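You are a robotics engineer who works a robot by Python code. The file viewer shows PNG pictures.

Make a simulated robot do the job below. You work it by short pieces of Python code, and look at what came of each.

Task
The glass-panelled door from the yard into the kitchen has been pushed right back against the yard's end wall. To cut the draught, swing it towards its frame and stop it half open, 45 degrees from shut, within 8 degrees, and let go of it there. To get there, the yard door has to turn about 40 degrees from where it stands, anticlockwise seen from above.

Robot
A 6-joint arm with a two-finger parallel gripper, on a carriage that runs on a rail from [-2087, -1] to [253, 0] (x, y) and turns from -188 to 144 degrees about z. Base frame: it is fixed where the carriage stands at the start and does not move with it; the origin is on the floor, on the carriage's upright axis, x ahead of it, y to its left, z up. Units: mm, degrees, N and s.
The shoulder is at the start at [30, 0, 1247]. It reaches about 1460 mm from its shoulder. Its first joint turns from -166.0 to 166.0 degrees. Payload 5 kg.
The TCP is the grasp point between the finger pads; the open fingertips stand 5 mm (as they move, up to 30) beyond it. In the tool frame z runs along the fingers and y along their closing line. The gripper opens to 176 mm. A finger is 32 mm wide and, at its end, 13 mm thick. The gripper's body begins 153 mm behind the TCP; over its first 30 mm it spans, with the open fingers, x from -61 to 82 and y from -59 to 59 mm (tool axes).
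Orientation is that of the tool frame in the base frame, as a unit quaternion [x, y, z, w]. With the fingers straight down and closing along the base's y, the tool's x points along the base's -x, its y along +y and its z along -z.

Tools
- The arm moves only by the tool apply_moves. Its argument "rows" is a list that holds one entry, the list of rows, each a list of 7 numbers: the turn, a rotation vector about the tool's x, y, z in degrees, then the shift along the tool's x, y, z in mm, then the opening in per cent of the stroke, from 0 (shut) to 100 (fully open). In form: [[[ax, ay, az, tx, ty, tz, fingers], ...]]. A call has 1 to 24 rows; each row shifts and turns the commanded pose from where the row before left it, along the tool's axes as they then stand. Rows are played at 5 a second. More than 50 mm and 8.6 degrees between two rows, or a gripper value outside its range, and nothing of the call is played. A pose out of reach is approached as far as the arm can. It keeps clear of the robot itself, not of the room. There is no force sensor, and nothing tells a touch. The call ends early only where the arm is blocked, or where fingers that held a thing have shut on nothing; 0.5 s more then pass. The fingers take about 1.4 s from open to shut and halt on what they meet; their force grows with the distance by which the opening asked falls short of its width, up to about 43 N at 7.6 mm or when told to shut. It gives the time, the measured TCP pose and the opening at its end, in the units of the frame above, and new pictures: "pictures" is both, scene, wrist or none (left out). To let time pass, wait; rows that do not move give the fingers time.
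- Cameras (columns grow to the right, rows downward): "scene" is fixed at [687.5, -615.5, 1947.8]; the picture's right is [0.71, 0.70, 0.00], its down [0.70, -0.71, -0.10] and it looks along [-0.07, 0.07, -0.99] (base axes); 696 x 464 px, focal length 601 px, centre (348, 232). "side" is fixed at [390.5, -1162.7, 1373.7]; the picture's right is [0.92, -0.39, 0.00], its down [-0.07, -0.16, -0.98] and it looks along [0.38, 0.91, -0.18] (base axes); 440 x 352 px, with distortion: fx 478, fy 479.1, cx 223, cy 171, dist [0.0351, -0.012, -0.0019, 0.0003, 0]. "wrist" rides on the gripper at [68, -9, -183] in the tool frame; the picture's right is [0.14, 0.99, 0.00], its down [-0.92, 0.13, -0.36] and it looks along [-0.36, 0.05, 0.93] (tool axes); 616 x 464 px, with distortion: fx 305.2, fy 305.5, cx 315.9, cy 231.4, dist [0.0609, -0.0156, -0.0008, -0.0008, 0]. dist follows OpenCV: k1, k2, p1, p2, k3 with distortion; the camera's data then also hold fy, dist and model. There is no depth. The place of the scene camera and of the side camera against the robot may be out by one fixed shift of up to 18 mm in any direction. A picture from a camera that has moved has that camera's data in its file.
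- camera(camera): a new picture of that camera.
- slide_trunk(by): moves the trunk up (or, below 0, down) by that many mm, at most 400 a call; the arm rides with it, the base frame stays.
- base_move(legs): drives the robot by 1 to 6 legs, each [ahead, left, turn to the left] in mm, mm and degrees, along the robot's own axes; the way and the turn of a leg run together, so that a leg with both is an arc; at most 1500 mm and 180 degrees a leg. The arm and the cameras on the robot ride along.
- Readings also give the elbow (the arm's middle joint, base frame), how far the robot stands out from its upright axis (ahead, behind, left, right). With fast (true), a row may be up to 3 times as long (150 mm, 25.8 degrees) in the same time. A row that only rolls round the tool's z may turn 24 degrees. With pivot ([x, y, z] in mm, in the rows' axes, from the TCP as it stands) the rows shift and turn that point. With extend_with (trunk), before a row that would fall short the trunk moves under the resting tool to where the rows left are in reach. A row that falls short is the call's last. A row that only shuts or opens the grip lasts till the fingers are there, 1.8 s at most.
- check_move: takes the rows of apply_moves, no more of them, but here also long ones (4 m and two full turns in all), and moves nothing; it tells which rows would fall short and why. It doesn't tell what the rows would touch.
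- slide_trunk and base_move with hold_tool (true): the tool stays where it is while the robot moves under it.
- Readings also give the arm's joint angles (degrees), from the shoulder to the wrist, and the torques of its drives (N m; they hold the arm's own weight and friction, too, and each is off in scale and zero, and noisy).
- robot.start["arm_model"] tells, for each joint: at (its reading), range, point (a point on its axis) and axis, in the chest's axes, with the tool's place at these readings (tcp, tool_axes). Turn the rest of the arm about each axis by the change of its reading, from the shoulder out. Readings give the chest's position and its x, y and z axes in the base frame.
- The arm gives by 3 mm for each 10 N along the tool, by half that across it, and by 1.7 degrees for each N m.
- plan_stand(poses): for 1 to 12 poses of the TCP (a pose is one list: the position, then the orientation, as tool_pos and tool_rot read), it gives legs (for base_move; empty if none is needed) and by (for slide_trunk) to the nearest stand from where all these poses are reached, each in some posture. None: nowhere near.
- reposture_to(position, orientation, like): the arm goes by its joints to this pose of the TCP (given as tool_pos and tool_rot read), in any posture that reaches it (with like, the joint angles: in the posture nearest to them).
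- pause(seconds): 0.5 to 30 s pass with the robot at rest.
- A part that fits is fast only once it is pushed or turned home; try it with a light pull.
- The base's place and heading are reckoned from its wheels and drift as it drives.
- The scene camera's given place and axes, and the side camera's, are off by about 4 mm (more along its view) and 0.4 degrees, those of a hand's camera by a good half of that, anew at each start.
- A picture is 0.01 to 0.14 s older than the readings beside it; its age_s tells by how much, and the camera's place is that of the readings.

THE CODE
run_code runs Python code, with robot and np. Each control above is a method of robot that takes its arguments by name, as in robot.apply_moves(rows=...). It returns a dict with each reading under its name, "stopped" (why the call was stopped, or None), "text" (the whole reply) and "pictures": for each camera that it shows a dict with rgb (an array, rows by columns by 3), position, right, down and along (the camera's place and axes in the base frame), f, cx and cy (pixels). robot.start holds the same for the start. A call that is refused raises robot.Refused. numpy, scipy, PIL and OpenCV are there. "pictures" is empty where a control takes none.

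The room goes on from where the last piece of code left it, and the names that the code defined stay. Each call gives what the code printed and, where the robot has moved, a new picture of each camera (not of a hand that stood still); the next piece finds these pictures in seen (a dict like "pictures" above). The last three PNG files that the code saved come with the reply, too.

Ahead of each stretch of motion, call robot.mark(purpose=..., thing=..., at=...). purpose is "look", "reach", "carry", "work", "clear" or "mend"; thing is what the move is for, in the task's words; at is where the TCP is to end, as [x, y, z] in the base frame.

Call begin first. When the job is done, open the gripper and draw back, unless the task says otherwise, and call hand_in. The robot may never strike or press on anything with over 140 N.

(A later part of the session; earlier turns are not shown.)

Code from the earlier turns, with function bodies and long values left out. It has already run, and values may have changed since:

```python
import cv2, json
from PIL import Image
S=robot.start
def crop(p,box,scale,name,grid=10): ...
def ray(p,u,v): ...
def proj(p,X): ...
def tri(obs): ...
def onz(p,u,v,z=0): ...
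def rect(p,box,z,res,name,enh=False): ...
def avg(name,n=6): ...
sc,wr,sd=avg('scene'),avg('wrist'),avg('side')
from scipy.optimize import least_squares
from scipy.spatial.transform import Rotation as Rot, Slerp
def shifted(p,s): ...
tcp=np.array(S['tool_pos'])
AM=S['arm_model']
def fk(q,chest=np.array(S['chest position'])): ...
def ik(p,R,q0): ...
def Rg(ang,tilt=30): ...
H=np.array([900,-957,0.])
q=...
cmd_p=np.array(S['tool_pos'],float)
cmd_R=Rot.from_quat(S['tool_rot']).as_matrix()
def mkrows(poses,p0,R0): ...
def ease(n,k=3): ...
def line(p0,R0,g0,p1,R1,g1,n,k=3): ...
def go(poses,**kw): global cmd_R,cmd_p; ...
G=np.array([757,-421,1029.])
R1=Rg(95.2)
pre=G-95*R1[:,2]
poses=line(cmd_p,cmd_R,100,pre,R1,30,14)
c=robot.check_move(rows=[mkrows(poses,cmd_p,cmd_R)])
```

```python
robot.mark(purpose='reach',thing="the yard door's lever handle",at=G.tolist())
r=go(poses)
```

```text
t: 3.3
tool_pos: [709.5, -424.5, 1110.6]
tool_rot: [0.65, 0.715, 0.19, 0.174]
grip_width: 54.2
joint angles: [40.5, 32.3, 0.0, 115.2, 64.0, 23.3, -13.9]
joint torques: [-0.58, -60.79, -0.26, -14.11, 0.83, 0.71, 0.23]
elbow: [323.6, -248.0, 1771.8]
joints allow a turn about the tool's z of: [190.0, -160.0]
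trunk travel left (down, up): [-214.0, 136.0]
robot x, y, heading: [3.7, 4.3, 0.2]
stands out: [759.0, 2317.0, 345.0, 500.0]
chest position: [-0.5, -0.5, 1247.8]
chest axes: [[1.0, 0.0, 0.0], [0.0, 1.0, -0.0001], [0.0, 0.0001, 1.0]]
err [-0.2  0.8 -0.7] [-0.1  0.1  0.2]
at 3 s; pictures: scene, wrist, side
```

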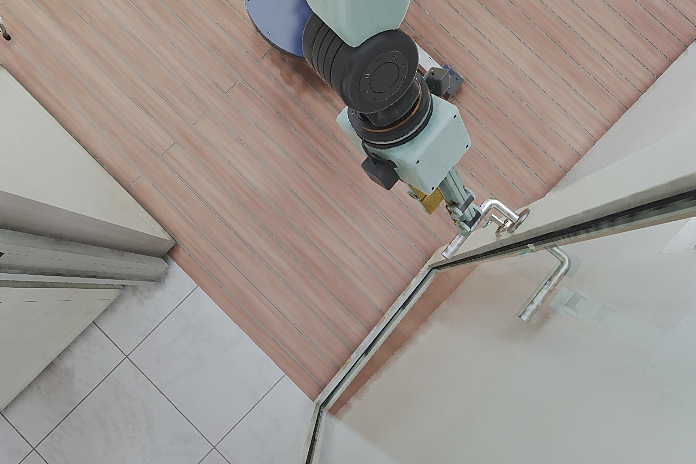

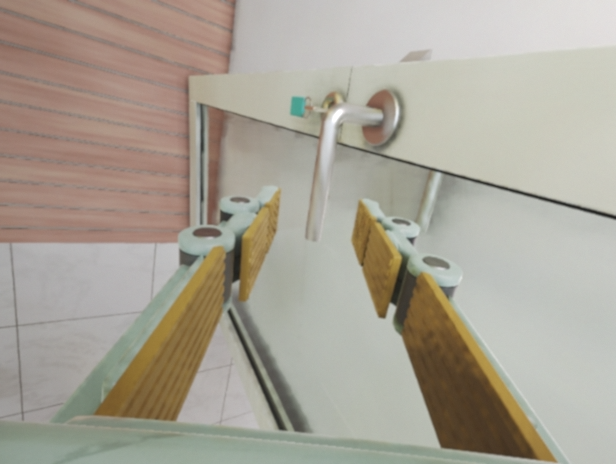

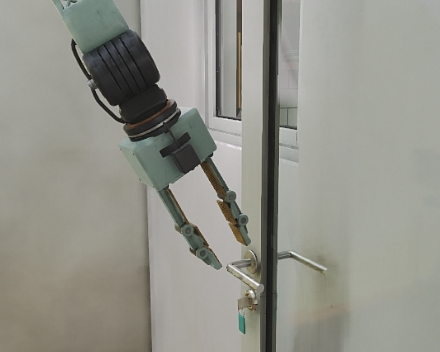

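```python
w1=avg('wrist',4);s1=avg('side',4)
print(proj(w1,np.array([[761,-468,1029.],[751,-353,1029],[801,-348,1029],G])))
crop(w1,(270,80,420,250),6,'a.png')
q=dict(w1);q['rgb']=np.clip((w1['rgb'].astype(float)-90)*255/110,0,255).astype(np.uint8)
crop(q,(190,280,330,440),6,'b.png')
crop(s1,(170,190,300,320),7,'c.png')
```

```text
[[310.6 237.9]
 [329.6 112.6]
 [375.1 119. ]
 [317.7 191.5]]
at 3 s; pictures: a.png, b.png, c.png
```

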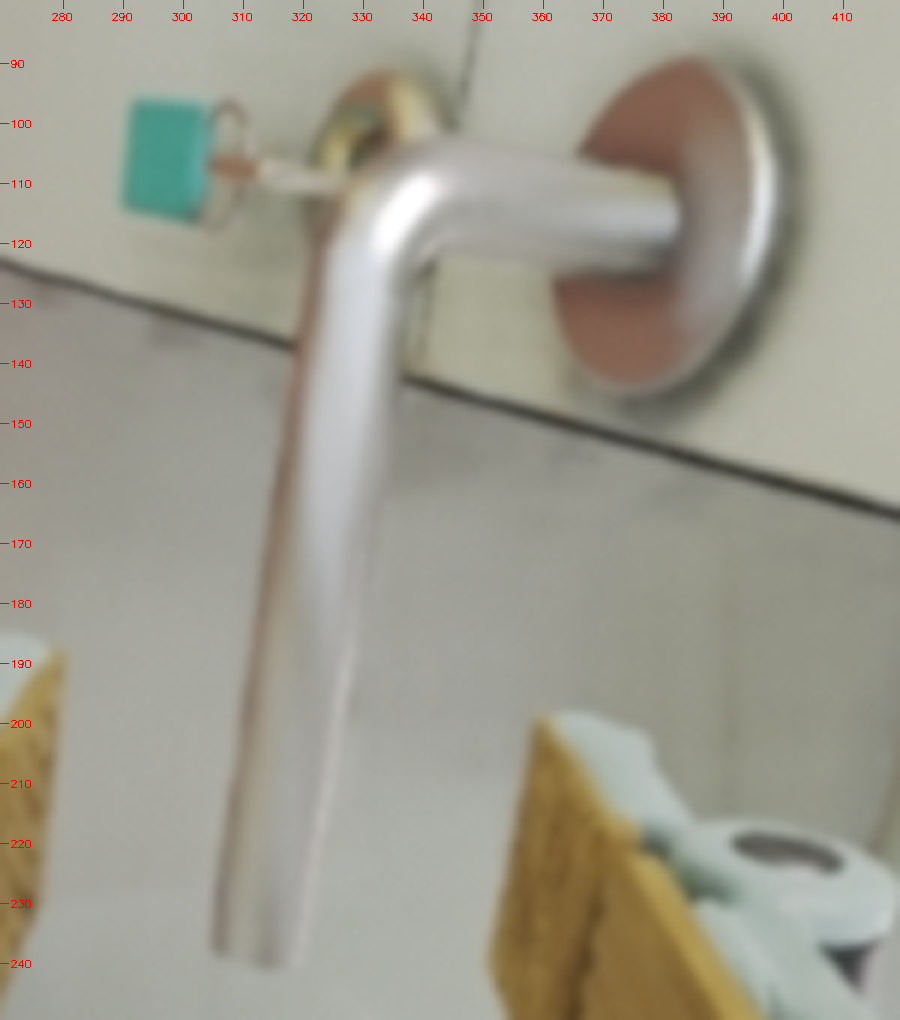

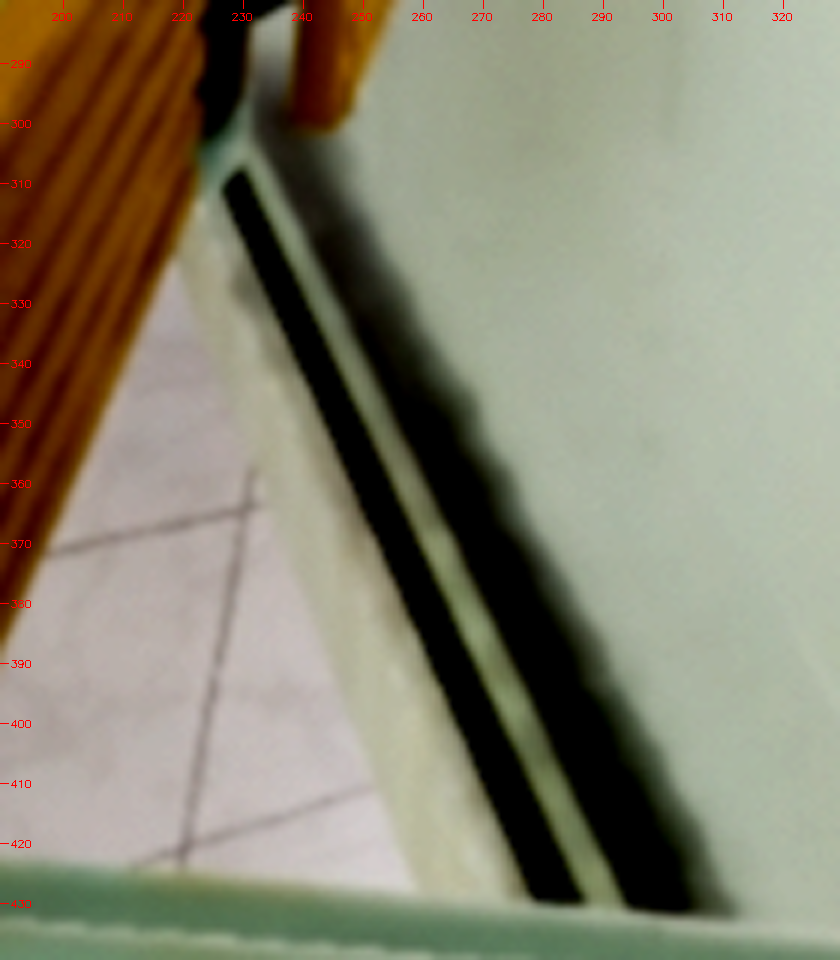

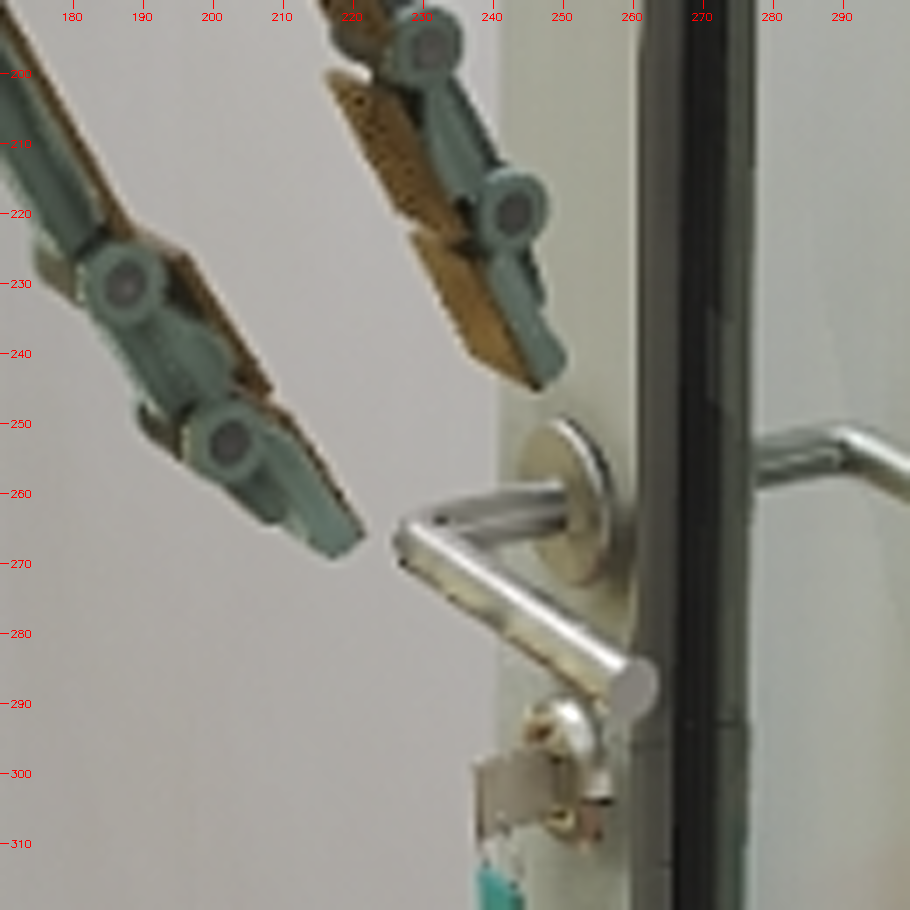

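```python
a=np.radians(95.2);d=np.array([np.cos(a),np.sin(a),0]);n=np.array([np.sin(a),-np.cos(a),0])
F=np.array([807,-348,0.])
def onplane(p,u,v,P,N):
    o,r=ray(p,u,v);return o+r*((P-o)@N)/(r@N)
print('hinge edge',[onplane(w1,u,v,F,n) for u,v in[(220,323),(240,378),(259,427)]])
print('free edge',[onplane(w1,u,v,F,n) for u,v in[(189,76),(350,66),(600,48)]])
Gt=G-6*R1[:,2]
poses=line(cmd_p,cmd_R,30,Gt,R1,30,6,2)+[(Gt,R1,0)]
r=go(poses)
```

```text
hinge edge [array([ 863.8, -972.5,  504. ]), array([ 864.8, -983.6,  709.4]), array([ 864.7, -981.6,  846.6])]
free edge [array([ 803.1, -305.4,   15.5]), array([ 802.8, -301.5,  965.7]), array([ 802.9, -302.6, 1176.7])]
t: 5.8
tool_pos: [752.7, -421.4, 1034.0]
tool_rot: [0.651, 0.713, 0.192, 0.175]
grip_width: 15.3
joint angles: [38.0, 39.7, 0.0, 112.6, 77.1, 20.6, -25.3]
joint torques: [-0.89, -66.55, -0.73, -12.84, 0.38, 1.18, 0.43]
elbow: [384.1, -278.6, 1716.2]
joints allow a turn about the tool's z of: [200.0, -150.0]
trunk travel left (down, up): [-214.0, 136.0]
robot x, y, heading: [3.7, 4.3, 0.2]
stands out: [787.0, 2317.0, 345.0, 502.0]
chest position: [-0.5, -0.6, 1247.8]
chest axes: [[1.0, 0.0, 0.0], [0.0, 1.0, 0.0], [0.0, 0.0, 1.0]]
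err [-1.3 -0.1 -0.2] [ 0.  -0.1  0. ]
at 6 s; pictures: scene, wrist, side
```

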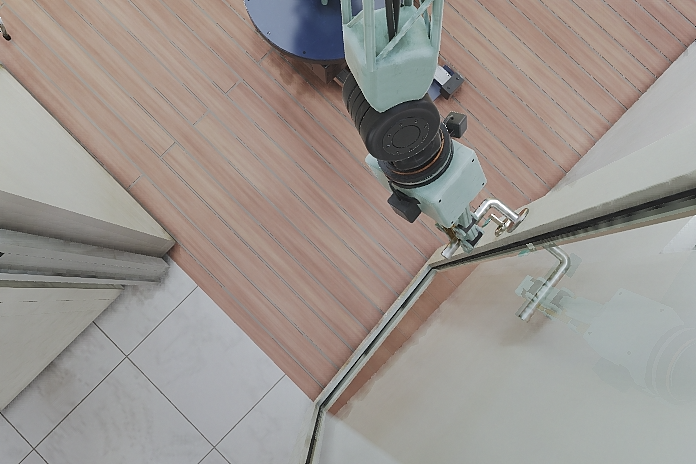

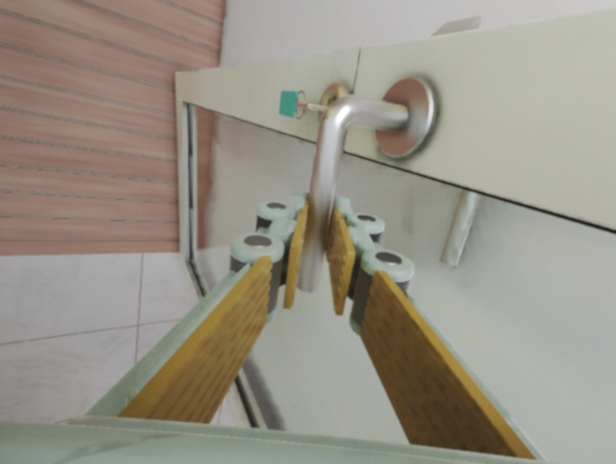

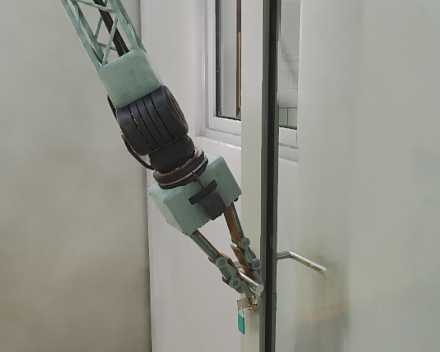

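```python
w2=avg('wrist',4);sc2=avg('scene',4);r2=r
H=np.array([898,-971,0.])
def arc(H,th,n,k=3,g=0):
    out=[]
    for s in ease(n,k):
        Rz=Rot.from_euler('z',th*s,degrees=True).as_matrix()
        out.append((H+Rz@(cmd_p-H),Rz@cmd_R,g))
    return out
end=arc(H,40,5)[-1][0]
robot.mark(purpose='work',thing='the yard door',at=end.tolist())
r=go(arc(H,20,12))
```

```text
t: 8.6
tool_pos: [575.1, -504.1, 1034.0]
tool_rot: [0.515, 0.816, 0.223, 0.136]
grip_width: 15.3
joint angles: [55.7, 39.4, 0.0, 113.7, 56.8, 36.6, -40.7]
joint torques: [-2.36, -62.4, -0.96, -8.98, -0.01, 1.98, 0.21]
elbow: [282.8, -366.7, 1720.4]
joints allow a turn about the tool's z of: [210.0, -130.0]
trunk travel left (down, up): [-214.0, 136.0]
robot x, y, heading: [3.7, 4.3, 0.2]
stands out: [611.0, 2317.0, 345.0, 644.0]
chest position: [-0.5, -0.7, 1247.8]
chest axes: [[1.0, 0.0001, 0.0], [-0.0001, 1.0, 0.0001], [0.0, -0.0001, 1.0]]
err [ 0.4 -0.4 -0.2] [ 0.5 -0.1  0.4]
at 9 s; pictures: scene, wrist, side
```

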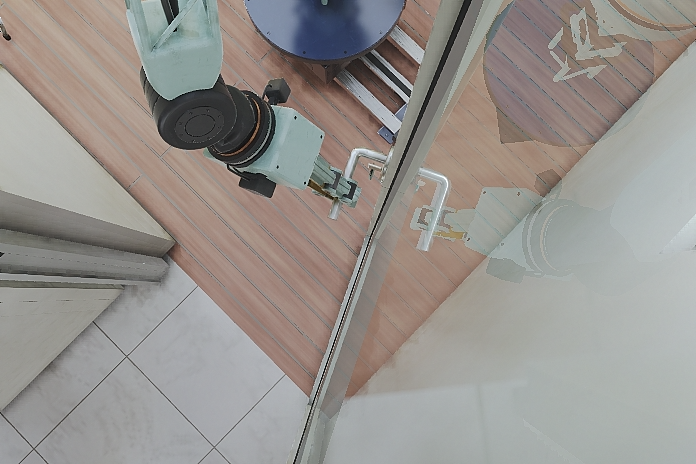

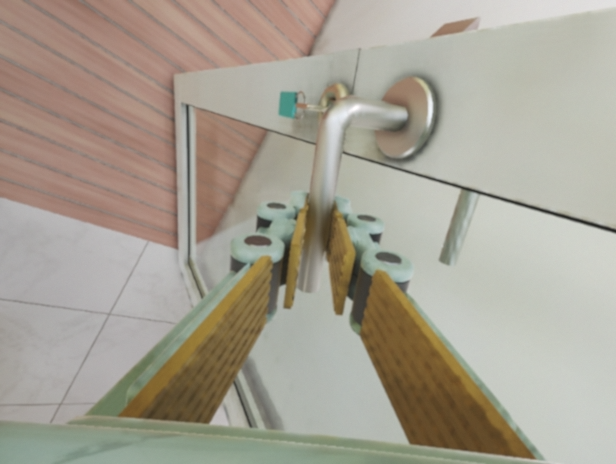

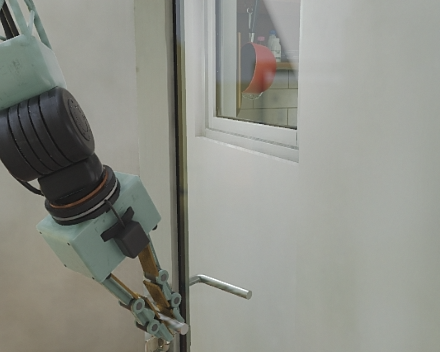

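```python
r=go(arc(H,19.8,13,4))
w3=avg('wrist',4);sc3=avg('scene',4)
rect(sc3,(50,1100,-1200,-200),0,1,'a.png')
Image.fromarray(w3['rgb']).save('b.png');Image.fromarray(sc3['rgb']).save('c.png')
```

```text
t: 11.3
tool_pos: [437.5, -642.4, 1034.2]
tool_rot: [0.367, 0.893, 0.243, 0.094]
grip_width: 14.8
joint angles: [69.1, 45.8, 0.0, 96.8, 33.1, 56.4, -47.7]
joint torques: [4.33, -70.53, -0.66, -7.41, -1.69, 2.86, 0.27]
elbow: [206.6, -460.3, 1668.0]
joints allow a turn about the tool's z of: [220.0, -120.0]
trunk travel left (down, up): [-214.0, 136.0]
robot x, y, heading: [3.7, 4.3, 0.2]
stands out: [483.0, 2317.0, 345.0, 826.0]
chest position: [-0.1, -0.8, 1247.8]
chest axes: [[1.0, 0.0001, -0.0004], [-0.0001, 1.0, 0.0002], [0.0004, -0.0002, 1.0]]
err [ 2.  -1.6  0. ] [0.6 0.3 0.5]
at 11 s; pictures: scene, wrist, side, a.png, b.png, c.png
```

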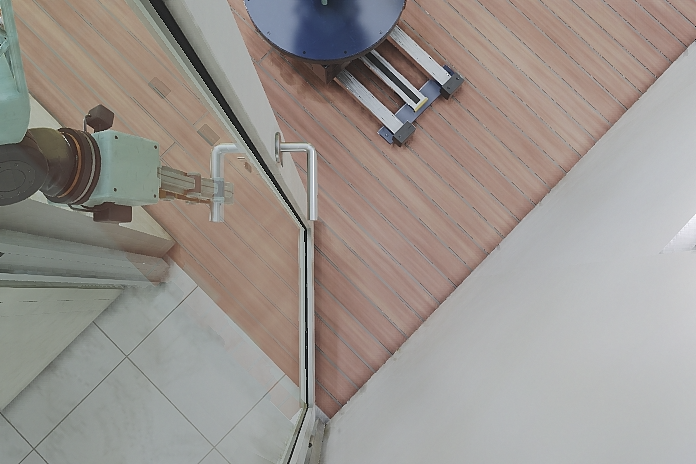

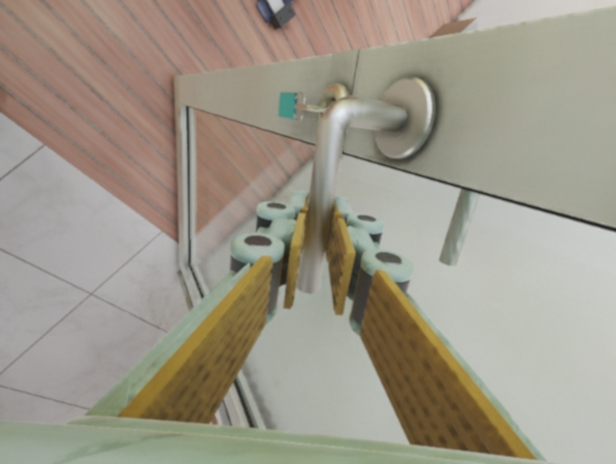

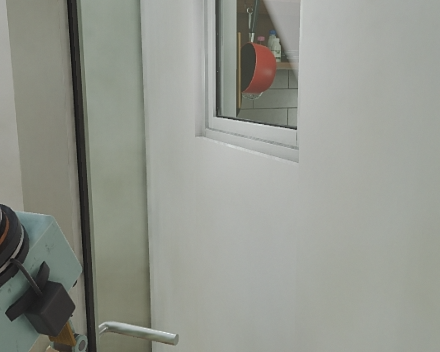

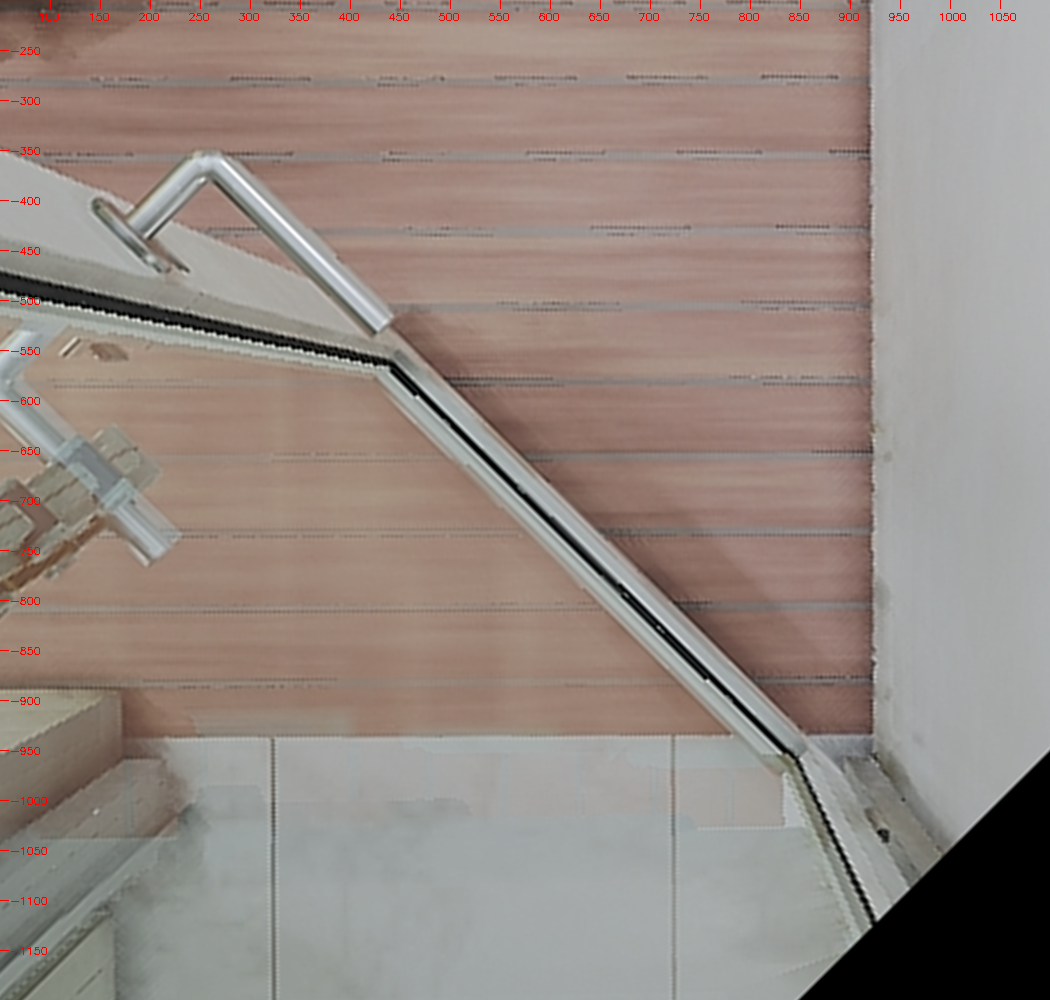

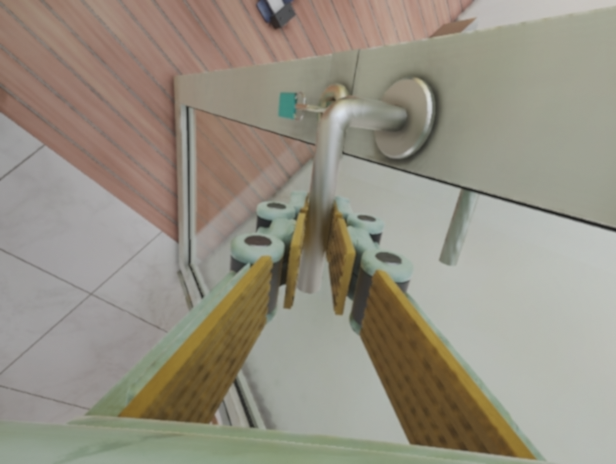

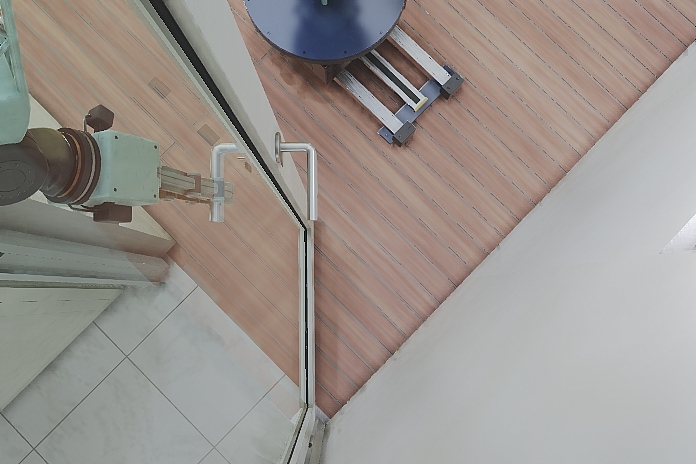

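```python
z=cmd_R[:,2]
p0=cmd_p.copy();p1=p0-45*z;p2=p0-100*z;p3=np.array([244,-562,1150.])
ts=np.linspace(0,1,100)[:,None]
path=np.vstack([p0+(p1-p0)*ts[:-1],(1-ts)**2*p1+2*ts*(1-ts)*p2+ts**2*p3])
L=np.r_[0,np.cumsum(np.linalg.norm(np.diff(path,axis=0),axis=1))]
poses=[(p0,cmd_R,30)]
for s in ease(11,3):
    poses.append((np.array([np.interp(s*L[-1],L,path[:,i]) for i in range(3)]),cmd_R,30+25*np.clip((s-.45)/.55,0,1)))
c=robot.check_move(rows=[mkrows(poses,cmd_p,cmd_R)]);print(c['text'])
if 'every row' in c['text']:
    robot.mark(purpose='clear',thing='the yard door',at=p3.tolist())
    r=go(poses)
```

```text
every row is in reach
t: 14.9
tool_pos: [242.8, -562.9, 1149.0]
tool_rot: [0.369, 0.893, 0.24, 0.098]
grip_width: 97.0
joint angles: [82.0, 30.3, 0.0, 112.5, 27.5, 59.5, -55.9]
joint torques: [-1.11, -57.3, -1.27, -13.74, 0.83, 1.78, 0.4]
elbow: [80.0, -361.1, 1783.7]
joints allow a turn about the tool's z of: [220.0, -110.0]
trunk travel left (down, up): [-214.0, 136.0]
robot x, y, heading: [3.7, 4.3, 0.2]
stands out: [483.0, 2317.0, 345.0, 747.0]
chest position: [-0.5, -0.6, 1247.8]
chest axes: [[1.0, 0.0, 0.0], [0.0, 1.0, 0.0], [0.0, 0.0, 1.0]]
err [-1.2 -0.9 -1. ] [0.1 0.1 0.1]
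at 15 s; pictures: scene, wrist, side
```

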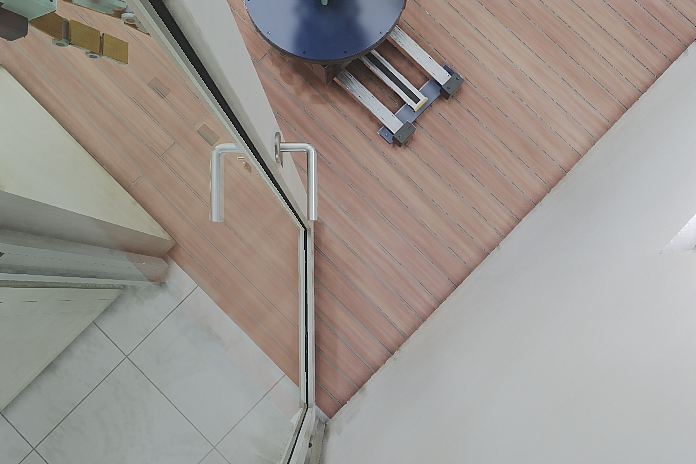

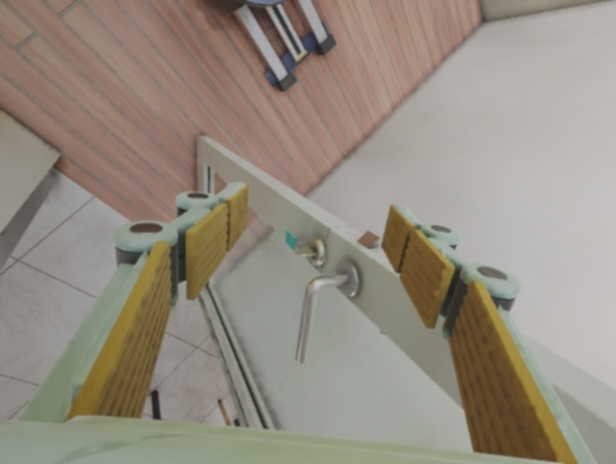

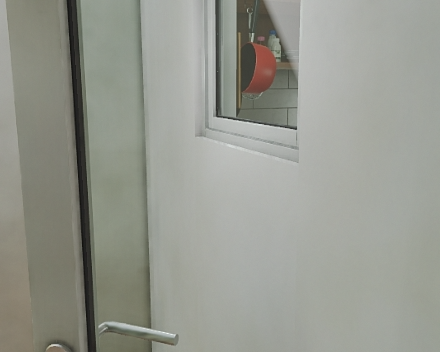

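```python
sc4=avg('scene',4)
def doorang(p):
    g=p['rgb'].astype(float).mean(2);pts=[]
    for v in range(240,395,5):
        u=298+np.argmin(g[v-2:v+3,298:312].mean(0));pts.append(onz(p,u,v,60)[:2])
    pts=np.array(pts);dv=np.linalg.svd(pts-pts.mean(0))[2][0]
    return np.degrees(np.arctan2(dv[1],dv[0]))%180
t0,t1=onz(sc,169,256.5),onz(sc,313,401)
shut=np.degrees(np.arctan2(*(t0-t1)[1::-1]))%360
print('held',shut-doorang(sc3),'released',shut-doorang(sc4))
Image.fromarray(sc4['rgb']).save('a.png')
```

```text
held 44.66126510268202 released 44.684482508611524
at 15 s; pictures: a.png
```

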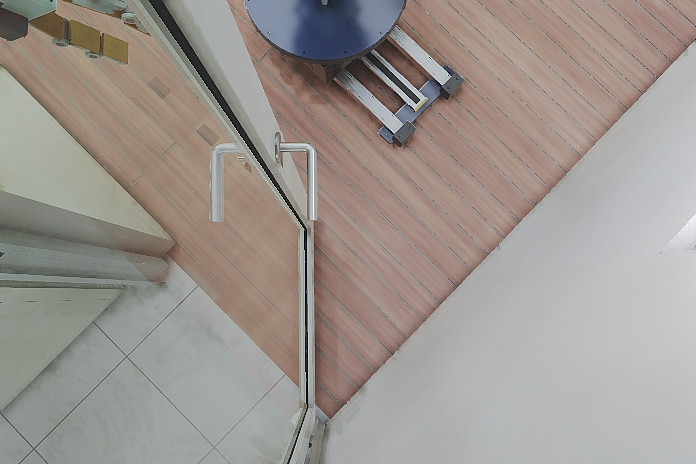

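Request:
hand_in()

```text
Handed in.
```

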